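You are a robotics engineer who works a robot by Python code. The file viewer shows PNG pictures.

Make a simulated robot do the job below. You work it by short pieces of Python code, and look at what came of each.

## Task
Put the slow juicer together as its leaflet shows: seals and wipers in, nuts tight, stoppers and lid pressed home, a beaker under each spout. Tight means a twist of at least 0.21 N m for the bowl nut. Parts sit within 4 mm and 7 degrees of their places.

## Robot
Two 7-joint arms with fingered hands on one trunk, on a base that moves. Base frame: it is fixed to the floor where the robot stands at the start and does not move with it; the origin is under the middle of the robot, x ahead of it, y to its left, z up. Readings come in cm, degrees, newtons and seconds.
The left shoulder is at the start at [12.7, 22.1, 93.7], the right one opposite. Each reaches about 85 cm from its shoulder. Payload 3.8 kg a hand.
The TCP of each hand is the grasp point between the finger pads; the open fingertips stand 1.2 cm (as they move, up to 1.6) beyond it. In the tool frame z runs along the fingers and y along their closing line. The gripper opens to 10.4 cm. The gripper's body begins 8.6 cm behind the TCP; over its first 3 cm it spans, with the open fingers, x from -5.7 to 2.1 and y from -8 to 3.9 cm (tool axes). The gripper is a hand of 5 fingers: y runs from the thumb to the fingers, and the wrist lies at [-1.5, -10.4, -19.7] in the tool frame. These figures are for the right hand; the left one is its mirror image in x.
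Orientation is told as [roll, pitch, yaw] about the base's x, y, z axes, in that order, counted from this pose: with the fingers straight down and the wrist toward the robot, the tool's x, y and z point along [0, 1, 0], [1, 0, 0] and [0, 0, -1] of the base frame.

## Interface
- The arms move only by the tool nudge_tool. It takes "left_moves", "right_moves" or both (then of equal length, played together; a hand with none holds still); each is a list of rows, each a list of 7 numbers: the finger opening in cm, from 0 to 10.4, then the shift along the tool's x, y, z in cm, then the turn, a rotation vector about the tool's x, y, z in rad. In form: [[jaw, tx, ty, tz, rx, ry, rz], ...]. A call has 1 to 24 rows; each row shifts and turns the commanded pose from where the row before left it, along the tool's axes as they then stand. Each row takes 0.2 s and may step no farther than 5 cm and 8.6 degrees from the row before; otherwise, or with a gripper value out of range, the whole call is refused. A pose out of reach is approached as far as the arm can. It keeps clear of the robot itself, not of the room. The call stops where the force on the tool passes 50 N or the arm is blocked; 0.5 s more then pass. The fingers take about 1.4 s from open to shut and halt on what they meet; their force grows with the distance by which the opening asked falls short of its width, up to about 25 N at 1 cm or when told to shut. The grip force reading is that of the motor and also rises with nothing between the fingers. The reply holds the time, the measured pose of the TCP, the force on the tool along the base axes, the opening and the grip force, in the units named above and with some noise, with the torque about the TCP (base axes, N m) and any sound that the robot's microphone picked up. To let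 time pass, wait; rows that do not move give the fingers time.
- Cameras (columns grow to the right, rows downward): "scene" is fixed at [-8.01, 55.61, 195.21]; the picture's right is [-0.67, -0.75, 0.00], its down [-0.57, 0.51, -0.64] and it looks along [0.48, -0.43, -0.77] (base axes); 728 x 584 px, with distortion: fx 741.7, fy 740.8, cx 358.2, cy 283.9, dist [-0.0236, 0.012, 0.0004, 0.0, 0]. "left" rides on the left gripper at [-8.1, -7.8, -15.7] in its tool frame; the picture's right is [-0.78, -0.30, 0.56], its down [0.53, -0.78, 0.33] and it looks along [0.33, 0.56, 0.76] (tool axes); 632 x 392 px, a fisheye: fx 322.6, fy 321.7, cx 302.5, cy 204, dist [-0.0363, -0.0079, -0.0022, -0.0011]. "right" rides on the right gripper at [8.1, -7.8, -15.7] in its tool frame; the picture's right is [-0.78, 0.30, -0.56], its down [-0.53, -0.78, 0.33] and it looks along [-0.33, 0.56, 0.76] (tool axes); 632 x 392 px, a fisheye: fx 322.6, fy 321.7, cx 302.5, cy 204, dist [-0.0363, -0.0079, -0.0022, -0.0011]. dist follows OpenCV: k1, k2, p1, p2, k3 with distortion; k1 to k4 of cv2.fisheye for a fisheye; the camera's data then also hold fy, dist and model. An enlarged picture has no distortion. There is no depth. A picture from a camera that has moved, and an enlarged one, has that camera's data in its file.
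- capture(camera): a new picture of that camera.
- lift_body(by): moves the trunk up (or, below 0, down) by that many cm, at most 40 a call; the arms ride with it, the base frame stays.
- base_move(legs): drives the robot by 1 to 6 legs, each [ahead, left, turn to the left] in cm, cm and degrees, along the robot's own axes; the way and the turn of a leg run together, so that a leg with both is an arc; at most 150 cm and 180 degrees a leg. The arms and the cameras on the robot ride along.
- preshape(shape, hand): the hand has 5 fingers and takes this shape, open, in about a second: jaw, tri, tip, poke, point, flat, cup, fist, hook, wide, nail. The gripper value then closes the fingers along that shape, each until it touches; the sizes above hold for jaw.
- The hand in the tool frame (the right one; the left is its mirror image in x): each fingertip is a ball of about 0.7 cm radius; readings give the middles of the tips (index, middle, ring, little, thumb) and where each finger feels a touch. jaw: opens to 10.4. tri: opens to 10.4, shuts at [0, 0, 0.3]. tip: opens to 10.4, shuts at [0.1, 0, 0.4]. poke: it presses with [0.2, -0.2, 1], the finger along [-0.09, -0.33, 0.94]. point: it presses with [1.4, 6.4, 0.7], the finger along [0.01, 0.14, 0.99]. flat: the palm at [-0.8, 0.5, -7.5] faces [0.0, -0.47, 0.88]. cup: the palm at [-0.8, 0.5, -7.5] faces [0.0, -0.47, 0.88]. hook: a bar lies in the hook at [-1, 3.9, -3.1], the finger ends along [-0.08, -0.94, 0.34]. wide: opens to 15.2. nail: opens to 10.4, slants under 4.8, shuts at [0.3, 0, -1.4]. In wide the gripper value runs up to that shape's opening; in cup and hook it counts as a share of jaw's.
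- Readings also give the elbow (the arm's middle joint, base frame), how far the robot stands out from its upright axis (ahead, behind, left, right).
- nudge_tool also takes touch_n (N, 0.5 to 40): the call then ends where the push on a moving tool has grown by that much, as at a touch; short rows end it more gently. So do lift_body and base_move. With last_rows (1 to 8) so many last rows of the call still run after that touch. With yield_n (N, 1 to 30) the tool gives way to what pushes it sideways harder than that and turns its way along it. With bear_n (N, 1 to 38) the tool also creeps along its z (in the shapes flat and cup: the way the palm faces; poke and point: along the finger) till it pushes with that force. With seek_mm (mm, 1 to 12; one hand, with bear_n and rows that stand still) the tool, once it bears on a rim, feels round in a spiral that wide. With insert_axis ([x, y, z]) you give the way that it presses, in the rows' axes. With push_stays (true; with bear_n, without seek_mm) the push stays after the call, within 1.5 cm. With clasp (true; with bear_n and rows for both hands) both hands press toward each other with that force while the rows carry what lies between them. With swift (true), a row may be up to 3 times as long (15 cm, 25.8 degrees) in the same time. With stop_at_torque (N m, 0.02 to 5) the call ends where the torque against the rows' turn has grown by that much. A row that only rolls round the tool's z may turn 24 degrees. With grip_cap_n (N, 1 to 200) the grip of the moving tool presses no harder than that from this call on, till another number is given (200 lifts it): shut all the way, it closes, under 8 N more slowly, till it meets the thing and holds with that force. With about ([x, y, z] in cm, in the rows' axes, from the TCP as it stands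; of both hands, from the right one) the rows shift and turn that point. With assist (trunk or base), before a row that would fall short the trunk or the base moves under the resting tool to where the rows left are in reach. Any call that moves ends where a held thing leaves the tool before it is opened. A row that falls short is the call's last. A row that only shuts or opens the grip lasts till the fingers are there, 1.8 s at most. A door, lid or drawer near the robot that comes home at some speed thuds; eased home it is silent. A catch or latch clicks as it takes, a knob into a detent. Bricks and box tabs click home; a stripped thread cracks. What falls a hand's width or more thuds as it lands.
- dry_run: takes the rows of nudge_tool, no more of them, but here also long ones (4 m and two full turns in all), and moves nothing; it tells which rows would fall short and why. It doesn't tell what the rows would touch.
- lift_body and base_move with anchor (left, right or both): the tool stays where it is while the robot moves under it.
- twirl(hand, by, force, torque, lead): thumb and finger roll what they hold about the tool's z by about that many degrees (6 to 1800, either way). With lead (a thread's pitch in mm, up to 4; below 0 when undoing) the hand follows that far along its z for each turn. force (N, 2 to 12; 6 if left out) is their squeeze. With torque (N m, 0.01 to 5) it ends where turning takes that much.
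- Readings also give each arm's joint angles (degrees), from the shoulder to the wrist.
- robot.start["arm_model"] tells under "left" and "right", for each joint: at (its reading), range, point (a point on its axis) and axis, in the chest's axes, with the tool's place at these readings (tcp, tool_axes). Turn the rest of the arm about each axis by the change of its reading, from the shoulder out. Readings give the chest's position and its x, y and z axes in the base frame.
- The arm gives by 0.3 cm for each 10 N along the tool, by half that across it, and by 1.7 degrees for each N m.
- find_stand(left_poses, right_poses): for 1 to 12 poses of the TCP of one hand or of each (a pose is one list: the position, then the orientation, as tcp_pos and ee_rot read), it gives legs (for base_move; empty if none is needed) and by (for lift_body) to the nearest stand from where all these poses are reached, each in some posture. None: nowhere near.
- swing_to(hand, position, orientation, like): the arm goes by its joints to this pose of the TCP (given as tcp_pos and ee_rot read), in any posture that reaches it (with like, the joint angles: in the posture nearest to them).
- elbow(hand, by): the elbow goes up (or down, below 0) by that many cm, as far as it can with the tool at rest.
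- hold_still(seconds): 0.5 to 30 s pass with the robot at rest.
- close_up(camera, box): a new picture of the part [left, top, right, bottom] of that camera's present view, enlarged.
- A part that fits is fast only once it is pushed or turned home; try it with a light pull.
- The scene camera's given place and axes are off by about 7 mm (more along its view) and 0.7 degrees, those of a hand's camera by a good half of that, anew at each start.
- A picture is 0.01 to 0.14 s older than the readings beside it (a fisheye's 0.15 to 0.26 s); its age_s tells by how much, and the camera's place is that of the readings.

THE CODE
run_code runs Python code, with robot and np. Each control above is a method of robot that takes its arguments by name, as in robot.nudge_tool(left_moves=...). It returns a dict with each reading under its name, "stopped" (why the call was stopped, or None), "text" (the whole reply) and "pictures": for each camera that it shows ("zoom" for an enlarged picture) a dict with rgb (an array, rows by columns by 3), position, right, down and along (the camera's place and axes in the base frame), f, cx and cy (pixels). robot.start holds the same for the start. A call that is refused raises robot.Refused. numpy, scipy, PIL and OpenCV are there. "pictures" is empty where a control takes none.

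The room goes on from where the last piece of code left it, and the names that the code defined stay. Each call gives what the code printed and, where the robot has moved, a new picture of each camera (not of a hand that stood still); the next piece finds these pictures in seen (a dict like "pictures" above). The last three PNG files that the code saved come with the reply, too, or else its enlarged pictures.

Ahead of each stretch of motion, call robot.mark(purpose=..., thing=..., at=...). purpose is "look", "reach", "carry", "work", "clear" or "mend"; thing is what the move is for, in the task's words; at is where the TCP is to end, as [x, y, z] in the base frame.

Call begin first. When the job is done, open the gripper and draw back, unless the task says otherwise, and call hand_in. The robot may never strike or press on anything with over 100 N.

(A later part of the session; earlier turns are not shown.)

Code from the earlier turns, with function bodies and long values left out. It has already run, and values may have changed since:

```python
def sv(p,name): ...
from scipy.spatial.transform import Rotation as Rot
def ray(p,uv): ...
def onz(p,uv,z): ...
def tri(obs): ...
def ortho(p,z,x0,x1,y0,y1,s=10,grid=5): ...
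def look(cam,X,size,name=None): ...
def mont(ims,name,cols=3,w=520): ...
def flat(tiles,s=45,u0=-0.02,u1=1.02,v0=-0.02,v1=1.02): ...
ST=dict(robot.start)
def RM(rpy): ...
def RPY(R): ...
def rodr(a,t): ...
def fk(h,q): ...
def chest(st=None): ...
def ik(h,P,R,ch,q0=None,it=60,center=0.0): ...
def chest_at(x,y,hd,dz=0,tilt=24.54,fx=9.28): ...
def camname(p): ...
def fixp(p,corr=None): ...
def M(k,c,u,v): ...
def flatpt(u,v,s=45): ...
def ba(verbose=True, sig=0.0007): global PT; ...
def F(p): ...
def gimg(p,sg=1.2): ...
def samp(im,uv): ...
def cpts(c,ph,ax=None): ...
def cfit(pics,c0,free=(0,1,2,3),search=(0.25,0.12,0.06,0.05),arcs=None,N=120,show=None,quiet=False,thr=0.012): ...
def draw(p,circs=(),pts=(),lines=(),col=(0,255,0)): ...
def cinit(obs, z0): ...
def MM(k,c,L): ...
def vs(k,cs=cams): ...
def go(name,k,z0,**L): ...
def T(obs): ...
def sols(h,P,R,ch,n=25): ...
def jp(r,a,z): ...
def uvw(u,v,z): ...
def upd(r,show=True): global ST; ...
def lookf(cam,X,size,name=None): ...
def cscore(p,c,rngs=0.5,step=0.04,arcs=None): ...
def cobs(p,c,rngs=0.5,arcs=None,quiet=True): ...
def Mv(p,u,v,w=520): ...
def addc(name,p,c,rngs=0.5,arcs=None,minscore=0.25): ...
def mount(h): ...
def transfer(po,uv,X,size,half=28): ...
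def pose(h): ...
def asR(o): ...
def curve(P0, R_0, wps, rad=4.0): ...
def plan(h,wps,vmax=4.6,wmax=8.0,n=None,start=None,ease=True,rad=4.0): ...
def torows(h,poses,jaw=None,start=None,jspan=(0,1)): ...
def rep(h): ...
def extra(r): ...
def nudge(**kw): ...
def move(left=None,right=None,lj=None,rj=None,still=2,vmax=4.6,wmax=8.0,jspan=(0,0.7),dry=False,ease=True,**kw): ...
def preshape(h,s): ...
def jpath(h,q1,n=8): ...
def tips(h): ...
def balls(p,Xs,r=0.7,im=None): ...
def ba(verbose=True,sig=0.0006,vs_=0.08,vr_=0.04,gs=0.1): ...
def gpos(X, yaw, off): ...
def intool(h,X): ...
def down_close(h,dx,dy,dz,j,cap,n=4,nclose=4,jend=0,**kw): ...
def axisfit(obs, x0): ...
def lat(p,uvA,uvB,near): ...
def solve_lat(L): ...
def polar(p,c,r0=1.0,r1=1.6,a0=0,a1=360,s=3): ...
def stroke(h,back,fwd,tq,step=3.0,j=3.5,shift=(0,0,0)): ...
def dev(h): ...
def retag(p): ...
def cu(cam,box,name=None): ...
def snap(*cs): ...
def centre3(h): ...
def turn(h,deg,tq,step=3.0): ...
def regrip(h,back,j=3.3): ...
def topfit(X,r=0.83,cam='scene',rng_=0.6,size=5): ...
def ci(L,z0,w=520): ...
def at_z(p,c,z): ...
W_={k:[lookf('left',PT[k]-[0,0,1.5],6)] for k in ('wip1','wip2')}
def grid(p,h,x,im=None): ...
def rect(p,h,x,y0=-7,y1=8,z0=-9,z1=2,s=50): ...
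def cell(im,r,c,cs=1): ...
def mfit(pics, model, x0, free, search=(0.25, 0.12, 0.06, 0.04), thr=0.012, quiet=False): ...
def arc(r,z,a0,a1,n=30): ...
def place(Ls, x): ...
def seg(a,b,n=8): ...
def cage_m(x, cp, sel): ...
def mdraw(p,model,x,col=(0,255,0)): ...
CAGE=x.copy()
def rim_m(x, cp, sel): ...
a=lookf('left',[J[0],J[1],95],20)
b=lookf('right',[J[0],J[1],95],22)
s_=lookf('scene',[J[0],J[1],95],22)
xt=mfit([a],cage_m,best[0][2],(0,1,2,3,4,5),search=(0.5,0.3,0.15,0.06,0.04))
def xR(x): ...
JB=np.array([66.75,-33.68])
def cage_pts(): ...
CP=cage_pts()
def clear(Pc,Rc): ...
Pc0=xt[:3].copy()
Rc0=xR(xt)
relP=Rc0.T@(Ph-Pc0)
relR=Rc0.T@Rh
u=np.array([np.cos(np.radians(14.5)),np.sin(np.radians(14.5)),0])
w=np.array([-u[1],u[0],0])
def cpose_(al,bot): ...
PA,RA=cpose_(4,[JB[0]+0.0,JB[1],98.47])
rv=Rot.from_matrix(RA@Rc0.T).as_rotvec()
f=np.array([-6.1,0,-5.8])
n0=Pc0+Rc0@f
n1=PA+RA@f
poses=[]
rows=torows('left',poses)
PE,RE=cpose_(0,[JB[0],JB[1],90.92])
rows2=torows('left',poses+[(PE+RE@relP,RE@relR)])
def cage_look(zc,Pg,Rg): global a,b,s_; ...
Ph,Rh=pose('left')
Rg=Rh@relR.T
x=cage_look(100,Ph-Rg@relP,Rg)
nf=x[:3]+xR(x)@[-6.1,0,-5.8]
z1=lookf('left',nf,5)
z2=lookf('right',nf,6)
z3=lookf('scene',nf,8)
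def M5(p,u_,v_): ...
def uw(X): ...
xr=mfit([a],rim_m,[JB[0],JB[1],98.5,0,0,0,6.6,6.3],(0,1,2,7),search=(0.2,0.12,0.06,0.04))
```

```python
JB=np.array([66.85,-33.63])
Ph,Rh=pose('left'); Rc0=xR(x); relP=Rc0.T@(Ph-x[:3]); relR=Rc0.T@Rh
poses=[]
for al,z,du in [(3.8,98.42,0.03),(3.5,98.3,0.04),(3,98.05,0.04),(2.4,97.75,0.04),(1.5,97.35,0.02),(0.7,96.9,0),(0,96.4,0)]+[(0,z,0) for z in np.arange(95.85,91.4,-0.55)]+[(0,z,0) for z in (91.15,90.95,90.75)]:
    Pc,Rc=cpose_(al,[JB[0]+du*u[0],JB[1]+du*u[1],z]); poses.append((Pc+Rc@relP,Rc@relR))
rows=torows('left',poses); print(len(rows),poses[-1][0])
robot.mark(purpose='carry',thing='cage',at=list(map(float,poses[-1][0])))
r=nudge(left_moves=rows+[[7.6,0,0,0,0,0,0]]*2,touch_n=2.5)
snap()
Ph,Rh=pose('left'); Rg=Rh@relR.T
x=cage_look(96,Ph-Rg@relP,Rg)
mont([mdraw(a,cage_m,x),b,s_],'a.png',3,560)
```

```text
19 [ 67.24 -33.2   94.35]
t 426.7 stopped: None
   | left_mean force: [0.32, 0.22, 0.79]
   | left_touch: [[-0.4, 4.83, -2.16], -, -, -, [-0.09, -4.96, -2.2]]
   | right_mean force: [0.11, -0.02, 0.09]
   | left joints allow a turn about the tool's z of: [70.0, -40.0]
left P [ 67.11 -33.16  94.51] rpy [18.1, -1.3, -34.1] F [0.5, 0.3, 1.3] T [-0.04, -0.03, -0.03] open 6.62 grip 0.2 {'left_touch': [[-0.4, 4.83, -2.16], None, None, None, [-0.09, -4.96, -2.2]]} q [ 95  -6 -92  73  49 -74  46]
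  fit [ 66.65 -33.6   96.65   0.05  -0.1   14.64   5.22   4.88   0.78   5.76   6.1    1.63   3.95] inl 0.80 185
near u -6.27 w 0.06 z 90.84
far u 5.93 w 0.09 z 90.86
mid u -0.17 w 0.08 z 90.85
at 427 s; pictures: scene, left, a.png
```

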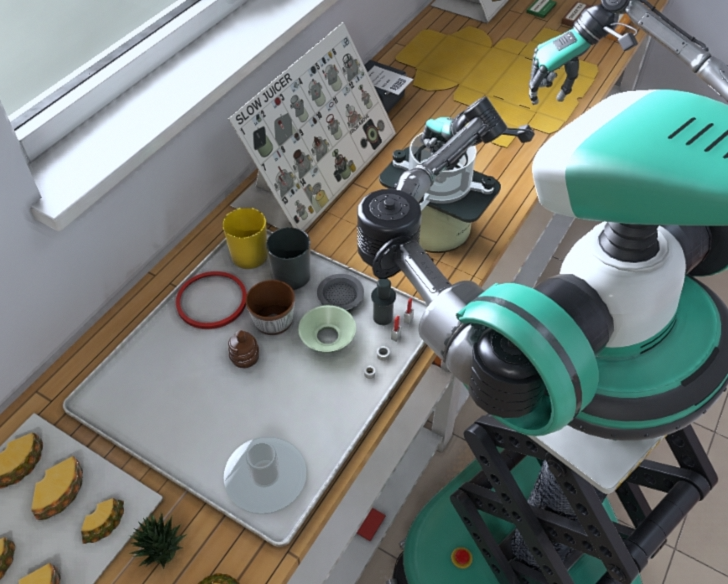

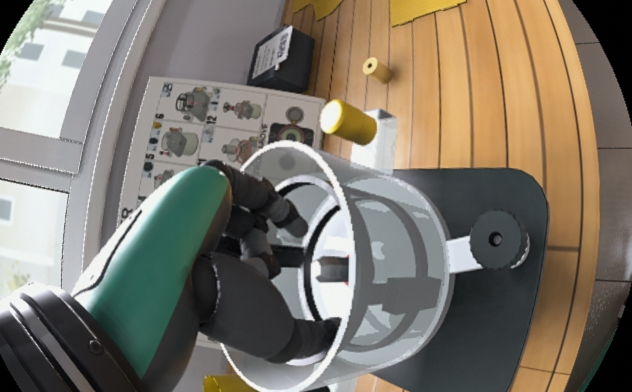

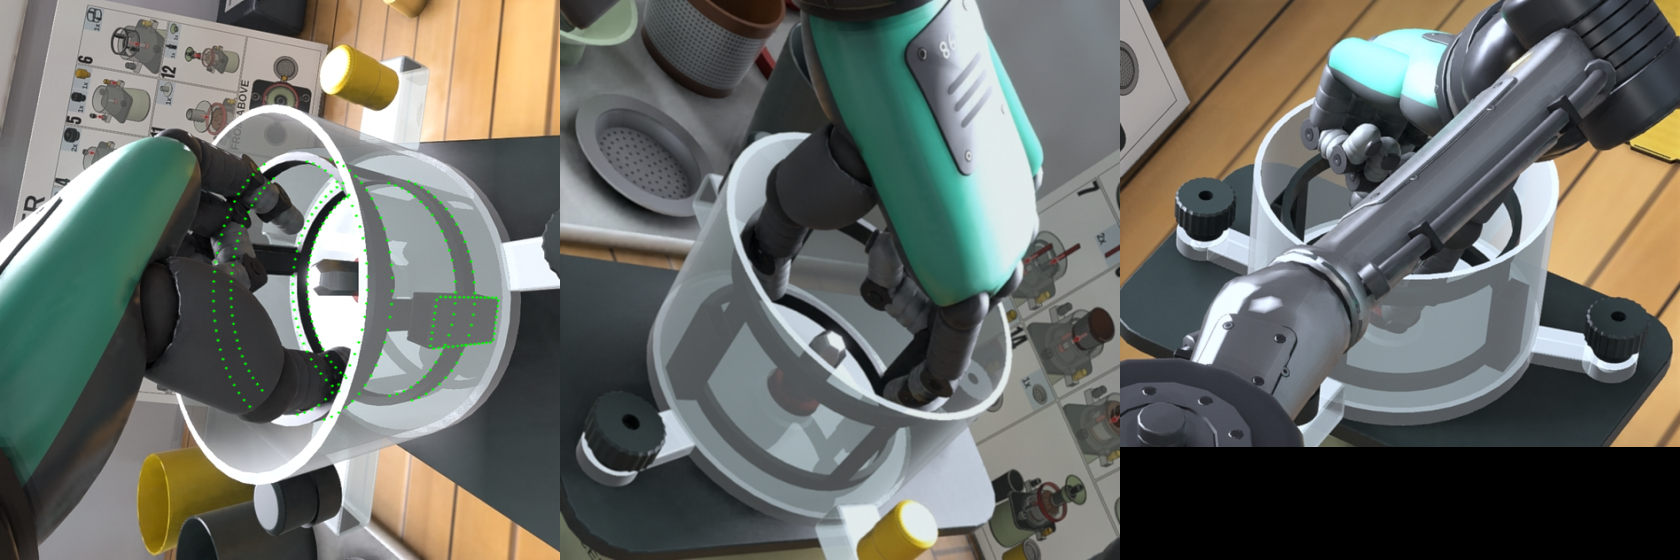

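```python
xr=mfit([a],rim_m,[JB[0],JB[1],98.5,0,0,0,6.6,6.29],(0,1,2),search=(0.25,0.12,0.06,0.04))
print('cage-rim',np.round(x[:2]-xr[:2],2))
xr2=mfit([b],rim_m,[JB[0],JB[1],98.5,0,0,0,6.6,6.29],(0,1,2),search=(0.25,0.12,0.06,0.04))
xc2=mfit([b],cage_m,x,(0,1,5),search=(0.25,0.12,0.06,0.04))
print(PT['wip1'],PT['wip2'],PT['pusher']); print(type(W_), [ (p['cam'],np.round(p['position'],1)) for p in W_] if isinstance(W_,list) else W_.keys())
s1=lookf('scene',[53,-8.5,82],16); r1=lookf('right',[53,-8.5,82],18)
mont([s1,r1]+(W_[:4] if isinstance(W_,list) else list(W_.values())[:4]),'a.png',3,560)
```

```text
fit [ 66.71 -33.62  98.5    0.     0.     0.     6.6    6.29] inl 0.87 147
cage-rim [-0.06  0.02]
  fit [ 66.82 -33.71  98.6    0.     0.     0.     6.6    6.29] inl 0.86 153
  fit [ 66.84 -33.63  96.65   0.05  -0.1   14.35   5.22   4.88   0.78   5.76   6.1    1.63   3.95] inl 0.68 180
[50.73 -6.43 83.18] [ 52.16 -11.23  83.1 ] [55.89 -7.78 87.72]
<class 'dict'> dict_keys(['wip1', 'wip2'])
Traceback (most recent call last):
  File "code126", line 7, in <module>
    mont([s1,r1]+(W_[:4] if isinstance(W_,list) else list(W_.values())[:4]),'a.png',3,560)
    ~~~~^^^^^^^^^^^^^^^^^^^^^^^^^^^^^^^^^^^^^^^^^^^^^^^^^^^^^^^^^^^^^^^^^^^^^^^^^^^^^^^^^^
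  File "code9", line 24, in mont
    s=w/max(im.shape[:2]); t=cv2.resize(im,None,fx=s,fy=s,interpolation=cv2.INTER_AREA if s<1 else cv2.INTER_CUBIC)
            ^^^^^^^^
AttributeError: 'list' object has no attribute 'shape'
at 427 s; pictures: 776_zoom.png, 777_zoom.png
```

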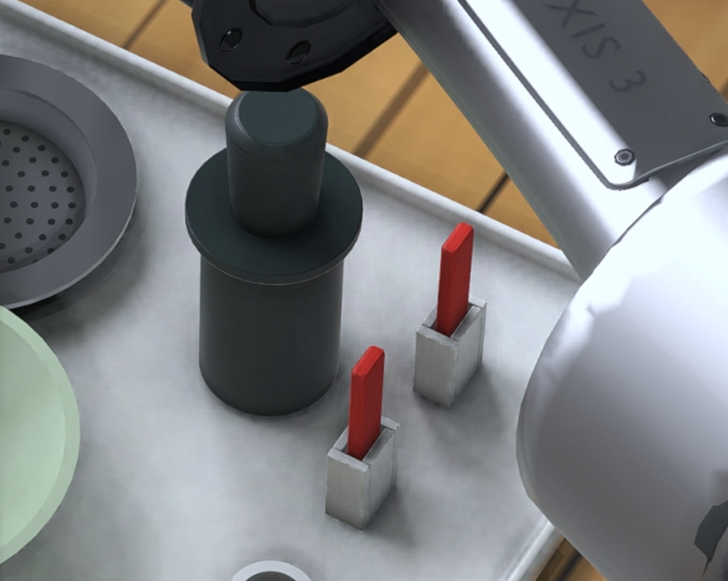

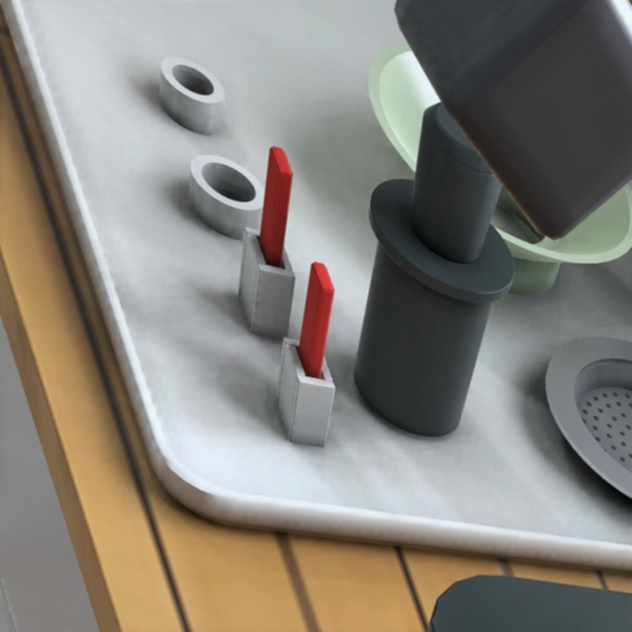

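```python
def box_m(x,cp,sel):
    # x: X,Y,Ztop,rx,ry,ang(face normal),t,w,len
    t,wd,ln=x[6]/2,x[7]/2,x[8]
    if sel is None:
        c=xR(x).T@(cp-x[:3]); sel=(np.sign(c[0]),np.sign(c[1]))
    sx,sy=sel; e=0.04
    L=[seg([sx*(t-e*.3),-sy*(wd-e*.3),-0.3],[sx*(t-e*.3),-sy*(wd-e*.3),-ln],16),seg([-sx*(t-e*.3),sy*(wd-e*.3),-0.2],[-sx*(t-e*.3),sy*(wd-e*.3),-ln],16),
       seg([-sx*(t-e),-wd+.15,0],[-sx*(t-e),wd-.15,0],6),seg([-t+.1,-sy*(wd-e),0],[t-.1,-sy*(wd-e),0],3)]
    return place(L,x),sel
WP={}
ims=[]
for k in ('wip1','wip2'):
    c=PT[k]; ps=[lookf('scene',c-[0,0,2],7),lookf('right',c-[0,0,2],7)]+list(W_[k])
    print([(p['cam'],np.round(p['position'])) for p in ps])
    xw=mfit(ps[:2],box_m,[*c,0,0,22,0.4,1.2,2.8],(0,1,2),search=(0.3,0.15,0.08,0.05))
    xw=mfit(ps[:2],box_m,xw,(0,1,2,3,4,6,7),search=(0.08,0.05))
    for p in ps[2:]:
        mfit([p],box_m,xw,(0,1,7),search=(0.3,0.15,0.08,0.05))
    WP[k]=xw; ims+=[mdraw(p,box_m,xw) for p in ps[:4]]
mont(ims,'a.png',4,480)
fl=cfit([s1,r1],[55.89,-7.78,83.8,2.45],free=(0,1,2,3),search=(0.3,0.15,0.06))
```

```text
[('scene', array([ -8.,  56., 195.])), ('right', array([ 49., -60., 119.])), ('left', array([39., -6., 99.]))]
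  fit [50.88 -6.53 83.07  0.    0.   22.    0.4   1.2   2.8 ] inl 0.95 44
  fit [50.92 -6.62 83.08 -0.36  0.01 22.    0.42  1.34  2.8 ] inl 0.94 54
  fit [50.72 -6.4  83.08 -0.36  0.01 22.    0.42  1.18  2.8 ] inl 0.95 40
[('scene', array([ -8.,  56., 195.])), ('right', array([ 49., -60., 119.])), ('left', array([39., -6., 99.]))]
  fit [ 52.31 -11.32  83.06   0.     0.    22.     0.4    1.2    2.8 ] inl 0.87 53
  fit [ 52.35 -11.44  83.07   0.04   0.03  22.     0.42   1.42   2.8 ] inl 0.94 63
  fit [ 52.69 -11.4   83.07   0.04   0.03  22.     0.42   1.22   2.8 ] inl 1.00 31
  circle [55.86 -7.7  83.76  2.46] inl 0.53 204
at 427 s; pictures: a.png
```

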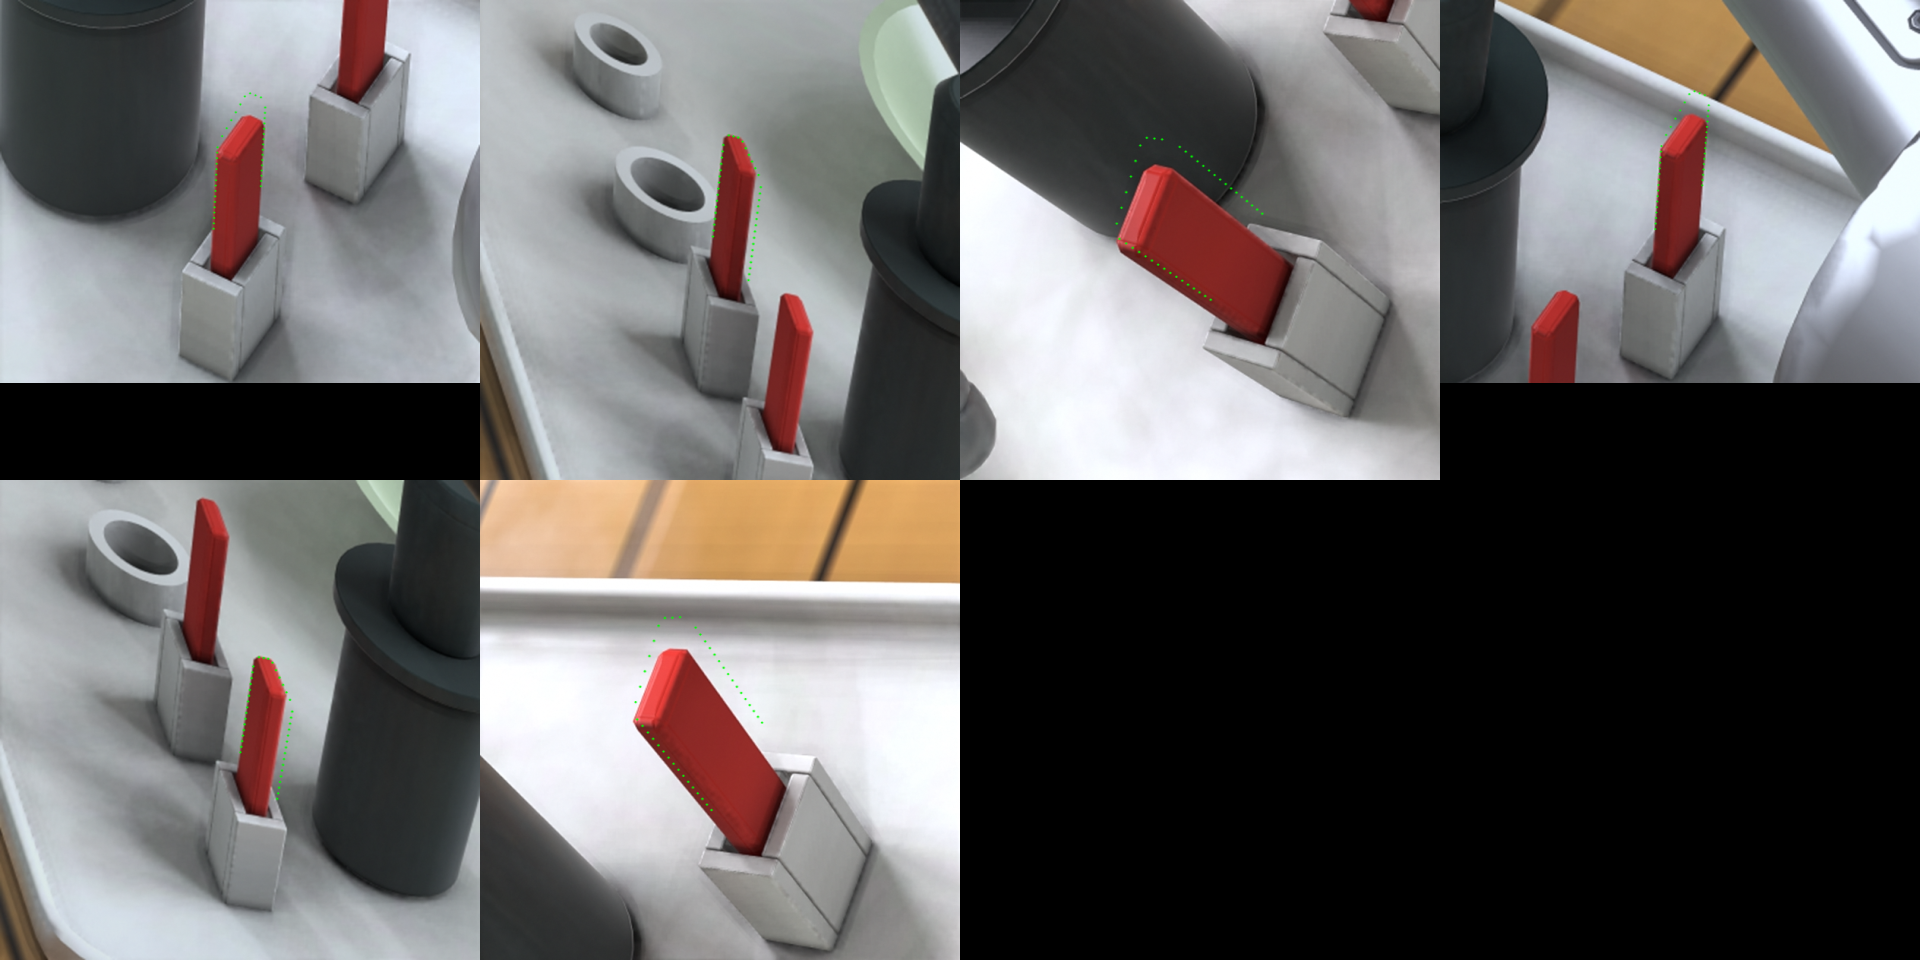

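```python
JB=np.array([66.76,-33.64]); J3=np.r_[JB,0]
NS=J3-5.68*u; FS=J3+5.68*u
ch=chest()
qL=np.array(ST['left_joint angles']); qR=np.array(ST['right_joint angles'])
def rch(h,P,yaw,q0=None):
    best=None
    for q in ([q0] if q0 is not None else [])+[np.array(ST[h+'_joint angles'])]:
        s=ik(h,np.array(P,float),asR(yaw),ch,q,center=1)
        if best is None or (s[1]<0.1 and s[2]>best[2]) or s[1]<best[1]-0.1: best=s
    print(h,np.round(P,1),yaw,'err %.2f margin %.0f'%(best[1],best[2]),np.round(best[0]),'elbow',np.round(best[3]))
    return best[0]
for yaw in (22,14.5): rch('left',[50.73,-6.43,83],yaw)
for S in (NS,FS):
    for z in (105.5,99.5): rch('left',[S[0],S[1],z],14.5); rch('right',[S[0],S[1],z],14.5)
rch('right',[52.16,-11.23,83],6)
wp=[((67,-33.3,101.5),[12,-1,-32],2),((60,-20,101),-5,6),((50.73,-6.43,92),20,3),((50.73,-6.43,85.6),20)]
r=move(left=wp+[((50.73,-6.43,83),20,0),((50.73,-6.43,92),20,3),((NS[0],NS[1],108),14.5,3),((NS[0],NS[1],99.5),14.5,0),((FS[0],FS[1],99.5),14.5)],dry=True)
```

```text
left [50.7 -6.4 83. ] 22 err 0.00 margin 12 [  86.   39. -107.  132.   35.  -98.  120.] elbow [ 42.  23. 110.]
left [50.7 -6.4 83. ] 14.5 err 0.00 margin 10 [  83.   42. -105.  134.   31.  -94.  111.] elbow [ 41.  25. 109.]
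left [ 61.3 -35.1 105.5] 14.5 err 0.01 margin 7 [112. -16. -89.  67.  68. -97.  95.] elbow [ 44.  -4. 123.]
right [ 61.3 -35.1 105.5] 14.5 err 0.00 margin 21 [ 75.  64. -48. 123.  70. -84.  38.] elbow [ 32. -62. 112.]
left [ 61.3 -35.1  99.5] 14.5 err 0.00 margin 7 [104. -16. -90.  69.  60. -96.  98.] elbow [ 45.  -4. 119.]
right [ 61.3 -35.1  99.5] 14.5 err 0.00 margin 19 [ 67.  67. -51. 125.  64. -76.  39.] elbow [ 31. -63. 111.]
left [ 72.3 -32.2 105.5] 14.5 err 0.01 margin 2 [106. -21. -82.  40.  56. -89.  74.] elbow [ 44.  -6. 120.]
right [ 72.3 -32.2 105.5] 14.5 err 0.00 margin 33 [ 84.  46. -57.  97.  64. -82.  30.] elbow [ 40. -56. 112.]
left [ 72.3 -32.2  99.5] 14.5 err 0.01 margin 4 [ 99. -19. -85.  44.  52. -86.  78.] elbow [ 45.  -5. 117.]
right [ 72.3 -32.2  99.5] 14.5 err 0.00 margin 39 [ 77.  47. -59.  99.  60. -76.  31.] elbow [ 39. -57. 110.]
right [ 52.2 -11.2  83. ] 6 err 0.00 margin 19 [ 52.  23. -76. 121.  14. -96.  74.] elbow [ 38. -46.  96.]
28 rows; every row is in reach
left fingertips at the last pose, as now bent (base frame): [[75.8, -31.4, 99.0], [71.7, -31.6, 104.3], [71.0, -30.0, 105.2], [70.6, -28.9, 105.8], [68.8, -33.3, 99.1]]
at 427 s; pictures: scene
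```

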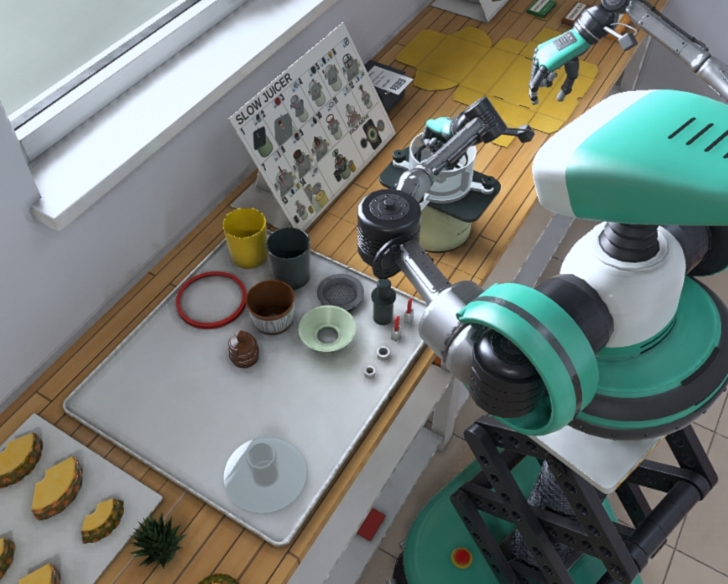

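```python
robot.mark(purpose='clear',thing='cage',at=[67,-33.3,101.5])
r=nudge(left_moves=[[3.0,0,0,0,0,0,0]]*2); print(ST['left_fingertips'])
if not any(ST.get('left_touch') or []):
    robot.mark(purpose='reach',thing='wiper',at=[50.73,-6.43,85.4])
    wp=[((67.0,-33.3,98.0),[17,-1,-34],1),((66.8,-33.2,102.5),[10,-1,-30],2.5),((58,-17,101),-2,6),((50.73,-6.43,92),20,3),((50.73,-6.43,85.4),20)]
    r=move(left=wp,lj=1.8,jspan=(0.3,0.8),still=4,vmax=4.0); print(ST['left_fingertips'])
    snap()
    c=PT['wip1']
    ps=[lookf('left',c-[0,0,1],8),lookf('right',c-[0,0,0],10),lookf('scene',c,10),lookf('right',[JB[0],JB[1],95],18),lookf('scene',[JB[0],JB[1],95],18)]
    mont(ps,'a.png',3,560)
```

```text
t 427.8 stopped: stopped in row 2 (left hand): the held thing left the tool; the commanded pose is now the measured one
   | left_mean force: [0.12, 0.12, 0.73]
   | right_mean force: [-0.04, 0.14, 0.27]
   | left joints allow a turn about the tool's z of: [70.0, -40.0]
   | stopped in row 2 (left hand): the held thing left the tool; the commanded pose is now the measured one
left P [ 67.12 -33.15  94.47] rpy [18.1, -1.2, -34.1] F [0.2, 0.2, 0.2] T [0.02, 0.01, 0.01] open 2.78 grip 11.6 {} q [ 95  -6 -92  73  49 -74  46]
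[[-0.09, 1.59, 0.29], [0.91, -0.39, -4.86], [2.44, -0.71, -5.72], [3.6, -0.82, -6.28], [-0.13, -1.78, 0.17]]
t 431.6 stopped: None
   | left_mean force: [-0.22, -0.13, 0.22]
   | right_mean force: [-0.13, -0.14, 0.15]
   | left joints allow a turn about the tool's z of: [270.0, -60.0]
left P [50.74 -6.46 85.44] rpy [0.1, 0.3, 20.0] F [-0.8, 0.1, -0.5] T [0.04, -0.02, -0.01] open 1.8 grip 0.1 {} q [  85   41 -101  135   36 -100  115]
[[-0.1, 1.45, 0.43], [0.8, -0.39, -4.72], [2.45, -0.74, -5.47], [3.61, -0.8, -6.18], [-0.02, -1.65, 0.33]]
at 432 s; pictures: scene, left, a.png
```

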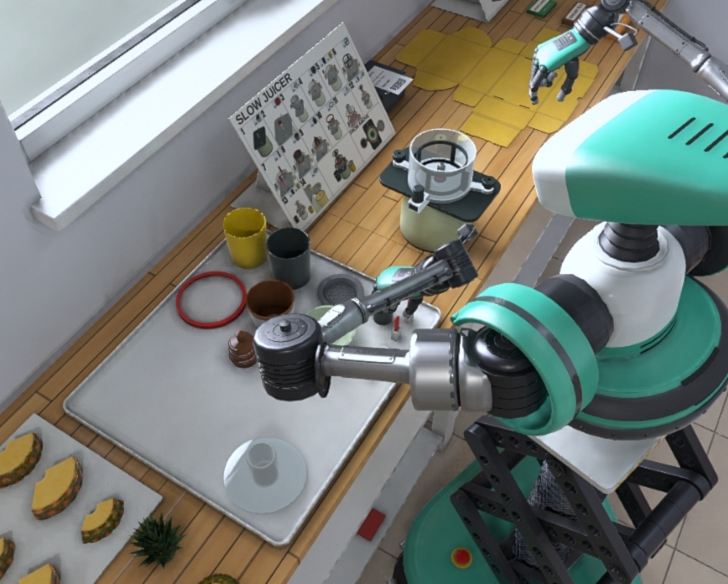

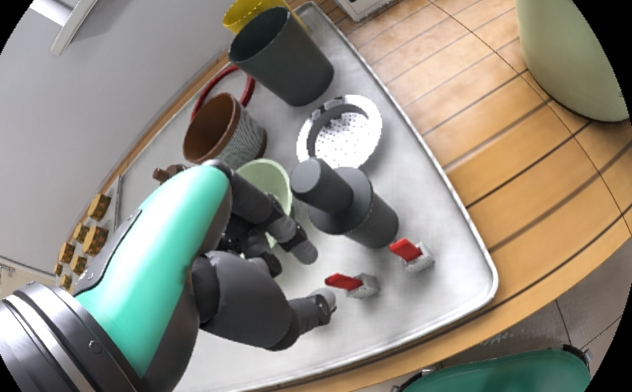

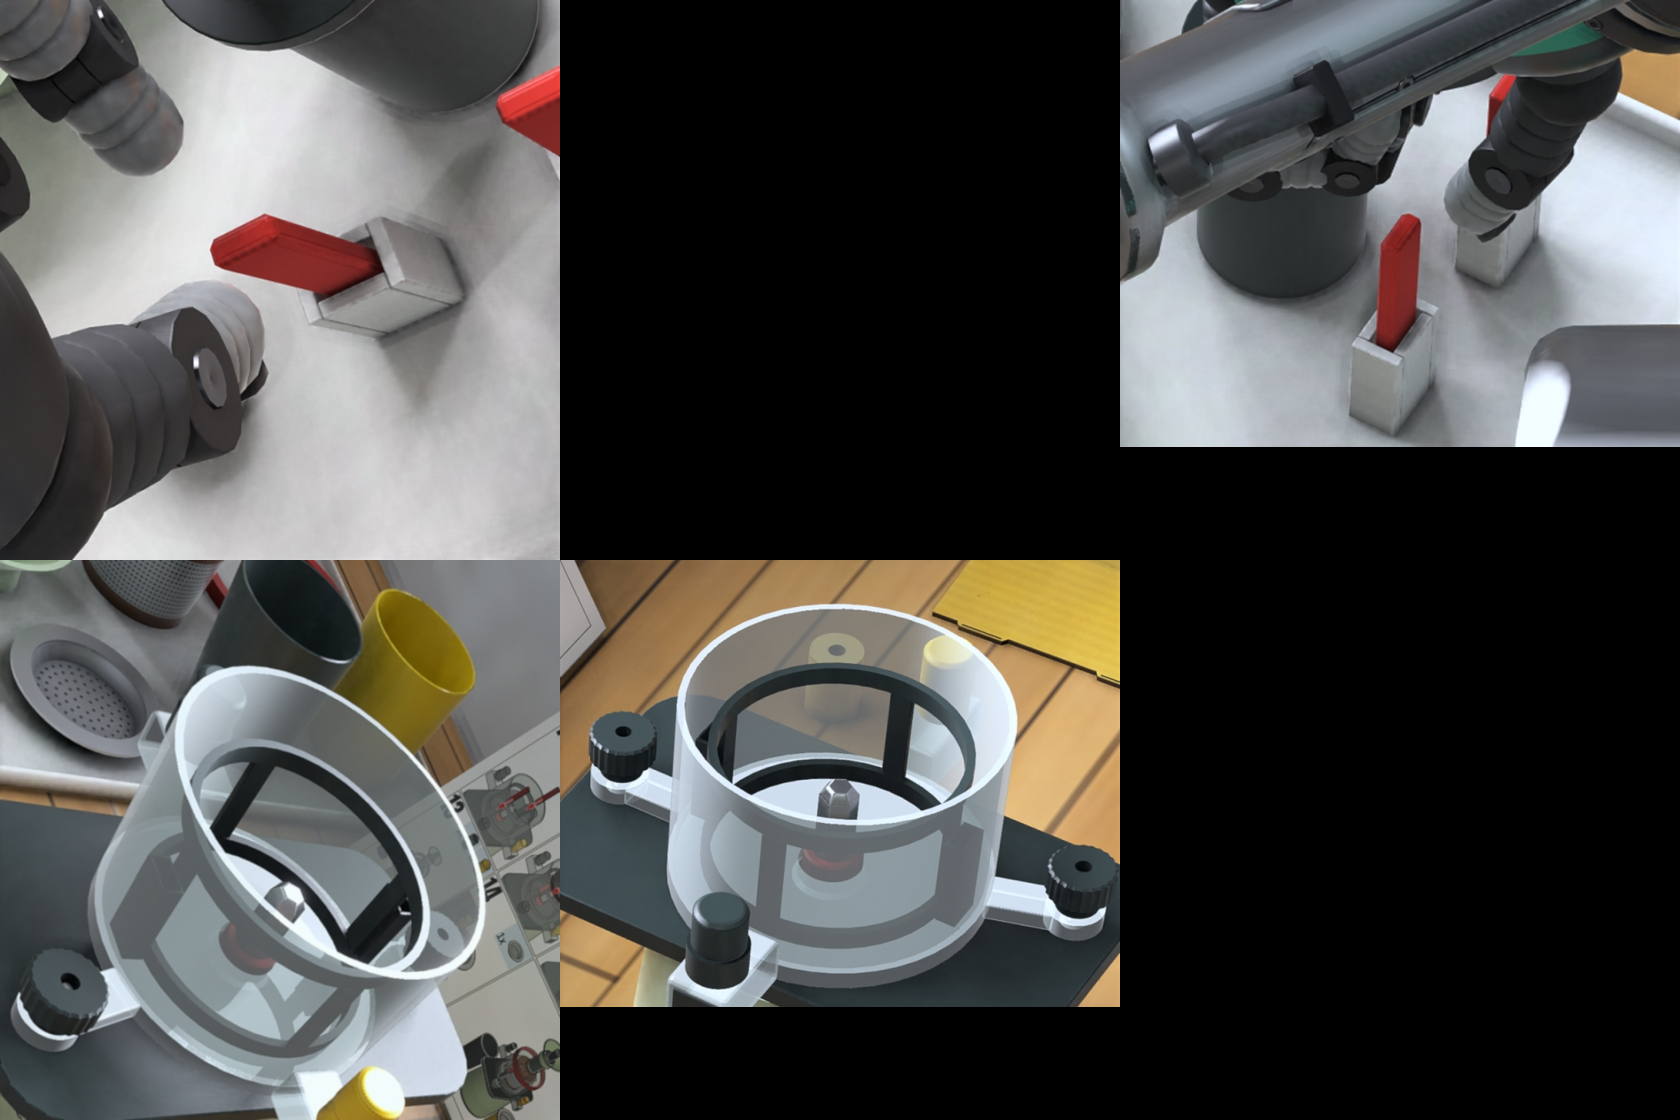

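```python
CGr,CGs=ps[3],ps[4]
for p in (CGr,CGs):
    xr=mfit([p],rim_m,[JB[0],JB[1],98.5,0,0,0,6.6,6.29],(0,1,2),search=(0.25,0.12,0.06,0.04))
    x0=CAGE.copy(); x0[:6]=[xr[0],xr[1],xr[2]-1.85,0,0,14.5]
    xc=mfit([p],cage_m,x0,(0,1,5),search=(0.2,0.12,0.06,0.04))
p1=lookf('left',PT['wip1']-[0,0,1.5],6); p0=W_['wip1'][0]
xw=mfit([p1,p0],box_m,[50.73,-6.43,83.1,0,0,22,0.4,1.15,2.6],(0,1,2),search=(0.25,0.15,0.08,0.05))
xw=mfit([p1,p0],box_m,xw,(0,1,2,3,4,5,6,7),search=(0.08,0.05,0.03))
xw1=mfit([p1],box_m,xw,(0,1,5),search=(0.08,0.05,0.03))
print(intool('left',xw1[:3]))
p2=lookf('left',PT['wip2']-[0,0,1.5],6); p02=W_['wip2'][0]
xw2=mfit([p2,p02],box_m,[52.16,-11.23,83.1,0,0,22,0.4,1.15,2.6],(0,1,2),search=(0.25,0.15,0.08,0.05))
xw2=mfit([p2,p02],box_m,xw2,(0,1,2,3,4,5,6,7),search=(0.08,0.05,0.03))
mont([mdraw(p1,box_m,xw),mdraw(p0,box_m,xw),mdraw(p2,box_m,xw2),mdraw(p02,box_m,xw2)],'a.png',2,600)
```

```text
fit [ 66.82 -33.71  98.61   0.     0.     0.     6.6    6.29] inl 0.97 175
  fit [ 66.84 -33.77  96.76   0.     0.    14.78   5.22   4.88   0.78   5.76   6.1    1.63   3.95] inl 0.85 216
  fit [ 66.75 -33.64  98.62   0.     0.     0.     6.6    6.29] inl 0.99 176
  fit [ 66.74 -33.58  96.77   0.     0.    13.83   5.22   4.88   0.78   5.76   6.1    1.63   3.95] inl 0.86 222
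  fit [50.9  -6.4  82.9   0.    0.   22.    0.4   1.15  2.6 ] inl 0.74 66
  fit [50.85 -6.41 82.92  0.16 -0.04 14.79  0.38  1.2   2.6 ] inl 0.99 82
  fit [50.86 -6.4  82.92  0.16 -0.04 14.72  0.38  1.2   2.6 ] inl 0.98 41
[0.01 0.14 2.52]
  fit [ 52.28 -11.22  82.9    0.     0.    22.     0.4    1.15   2.6 ] inl 0.98 82
  fit [ 52.27 -11.22  82.92  -0.03  -0.07  17.67   0.4    1.13   2.6 ] inl 0.96 81
at 432 s; pictures: a.png
```

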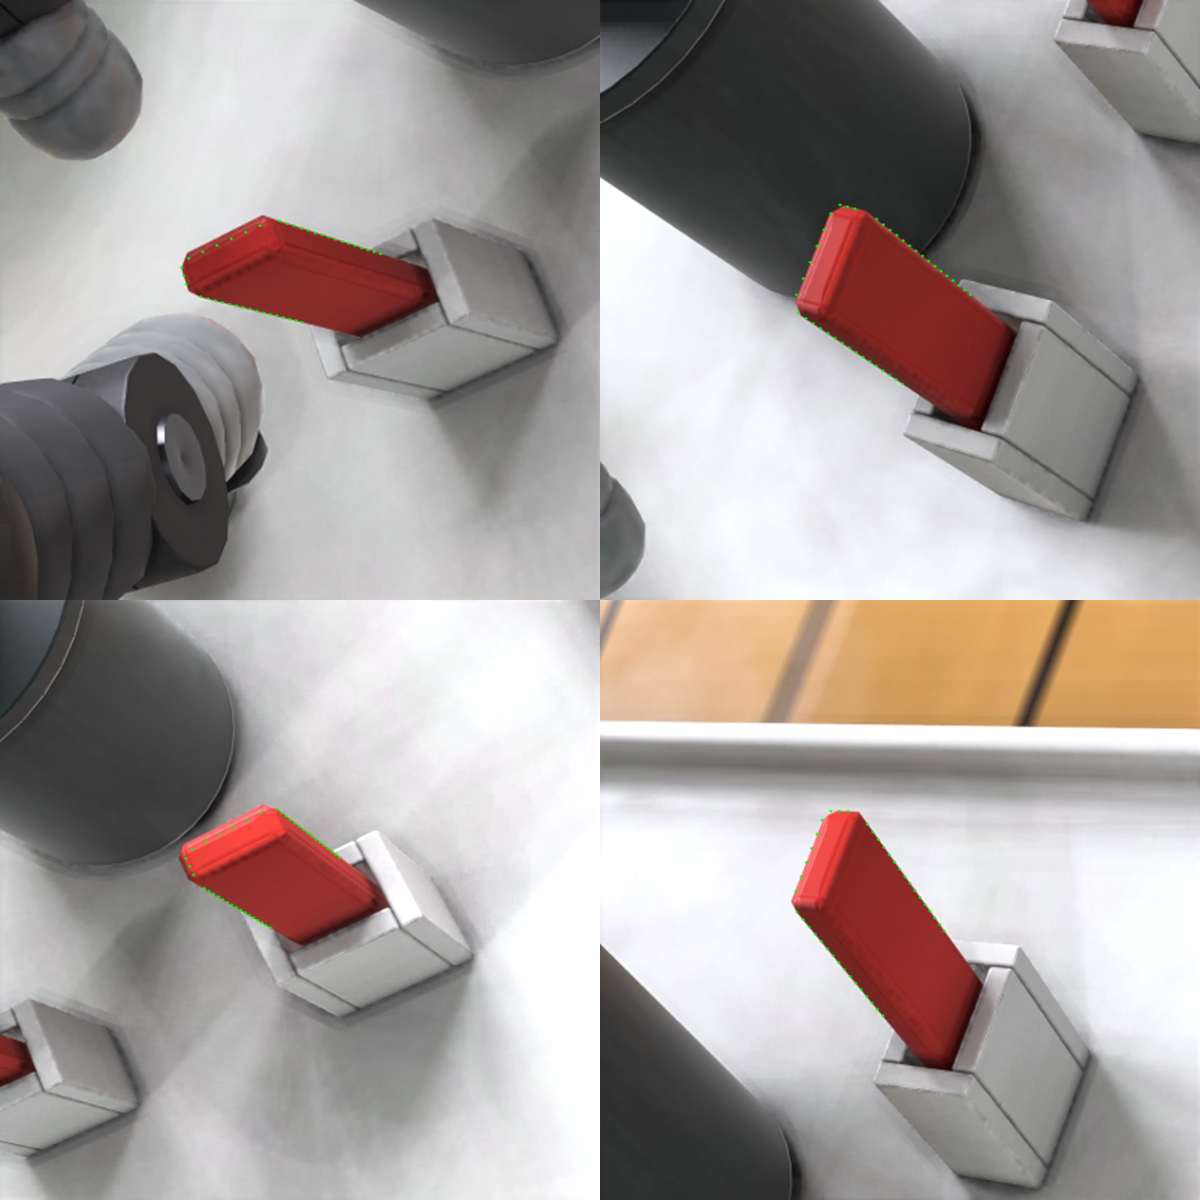

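```python
tg=gpos([50.86,-6.40,82.75],22,[0.03,0.08,0])
robot.mark(purpose='reach',thing='wiper',at=list(map(float,tg)))
ps_=plan('left',[((tg[0],tg[1],84.3),22,0.5),(tg,22)],vmax=0.9)
rows=torows('left',ps_,1.4,jspan=(0,0.4))+[[1.4,0,0,0,0,0,0]]+[[0,0,0,0,0,0,0]]*3
r=nudge(left_moves=rows,grip_cap_n=18); print(ST['left_fingertips'])
snap('left','scene')
p1=lookf('left',[50.86,-6.4,81.5],7); s1=lookf('scene',[51.5,-6.8,82],12)
mont([p1,s1],'a.png',2,600)
```

```text
t 434.6 stopped: None
   | left_mean force: [0.4, -0.11, 0.27]
   | left_touch: [[-0.01, 0.27, 0.4], -, -, -, [0.0, -0.31, 0.34]]
   | right_mean force: [-0.11, 0.14, 0.04]
   | left joints allow a turn about the tool's z of: [90.0, -60.0]
left P [50.83 -6.36 82.51] rpy [-0.1, 0.0, 22.1] F [0.0, 0.3, 0.8] T [-0.03, -0.05, 0.02] open 0.01 grip 17.6 {'left_touch': [[-0.01, 0.27, 0.4], None, None, None, [0.0, -0.31, 0.34]]} q [  82   40 -104  132   33  -99  118]
[[-0.14, 0.57, 0.37], [0.7, -0.38, -5.26], [2.48, -0.65, -6.04], [3.52, -0.72, -6.68], [0.13, -0.81, 0.27]]
at 435 s; pictures: scene, left, a.png
```

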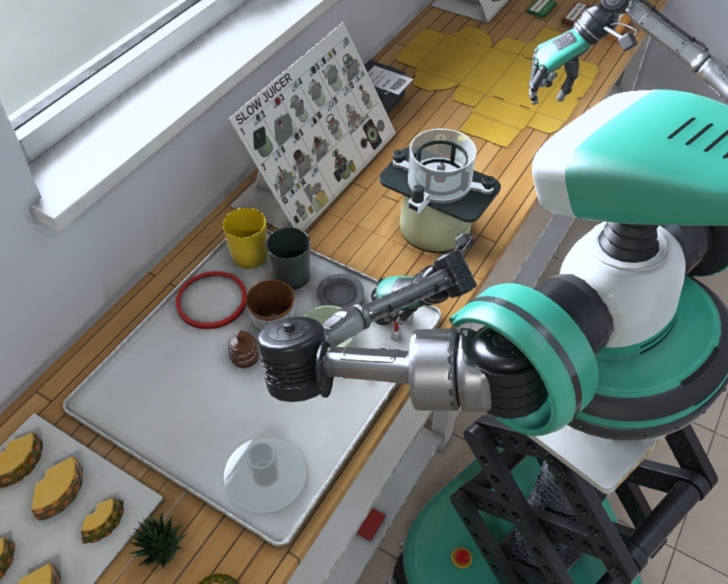

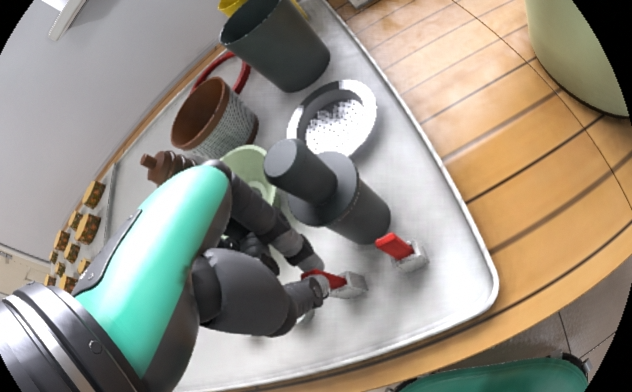

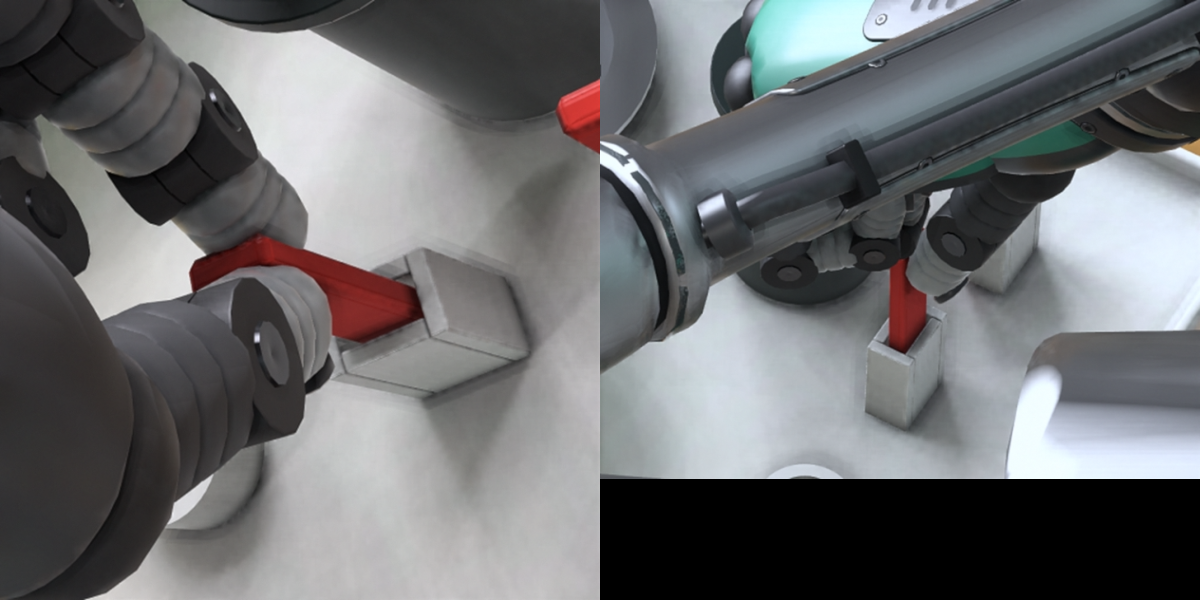

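```python
JB=np.array([66.76,-33.65]); J3=np.r_[JB,0]; NS=J3-5.68*u; FS=J3+5.68*u
P,_=pose('left')
wp=[((P[0],P[1],88.0),22,1.5),((53,-12,101),19,6),((NS[0]-1,NS[1]+3,107.5),14.5,4),((NS[0],NS[1],106.5),14.5,1),((NS[0],NS[1],105.2),14.5)]
r=move(left=wp,dry=True)
robot.mark(purpose='carry',thing='wiper',at=[NS[0],NS[1],105.2])
r=nudge(left_moves=[[0,0,0,-0.5,0,0,0],[0,0,0,-1.2,0,0,0],[0,0,0,-1.8,0,0,0]]+torows('left',plan('left',wp,4.0,start=(P+[0,0,3.5],pose('left')[1])),start=(P+[0,0,3.5],pose('left')[1]))+[[0]*7]*4)
snap()
P,R=pose('left')
ps=[lookf(c,P-[0,0,5],14) for c in ('left','right','scene')]
mont(ps,'a.png',3,620)
```

```text
14 rows; every row is in reach
left fingertips at the last pose, as now bent (base frame): [[61.7, -35.1, 105.1], [60.5, -34.5, 110.8], [59.8, -33.0, 111.6], [59.5, -31.9, 112.2], [60.3, -35.3, 105.2]]
t 438.6 stopped: None
   | left_mean force: [0.03, -0.09, -0.12]
   | left_touch: [[-0.03, 0.33, 0.38], -, -, -, [-0.13, -0.2, 0.33]]
   | right_mean force: [-0.33, 0.08, -0.19]
   | left joints allow a turn about the tool's z of: [140.0, -10.0]
left P [ 61.17 -35.13 105.39] rpy [0.0, -0.1, 14.5] F [1.1, 0.4, 0.5] T [0.02, -0.02, 0.0] open 0.01 grip 17.4 {'left_touch': [[-0.03, 0.33, 0.38], None, None, None, [-0.13, -0.2, 0.33]]} q [115 -16 -92  67  72 -94  96]
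at 439 s; pictures: scene, left, a.png
```

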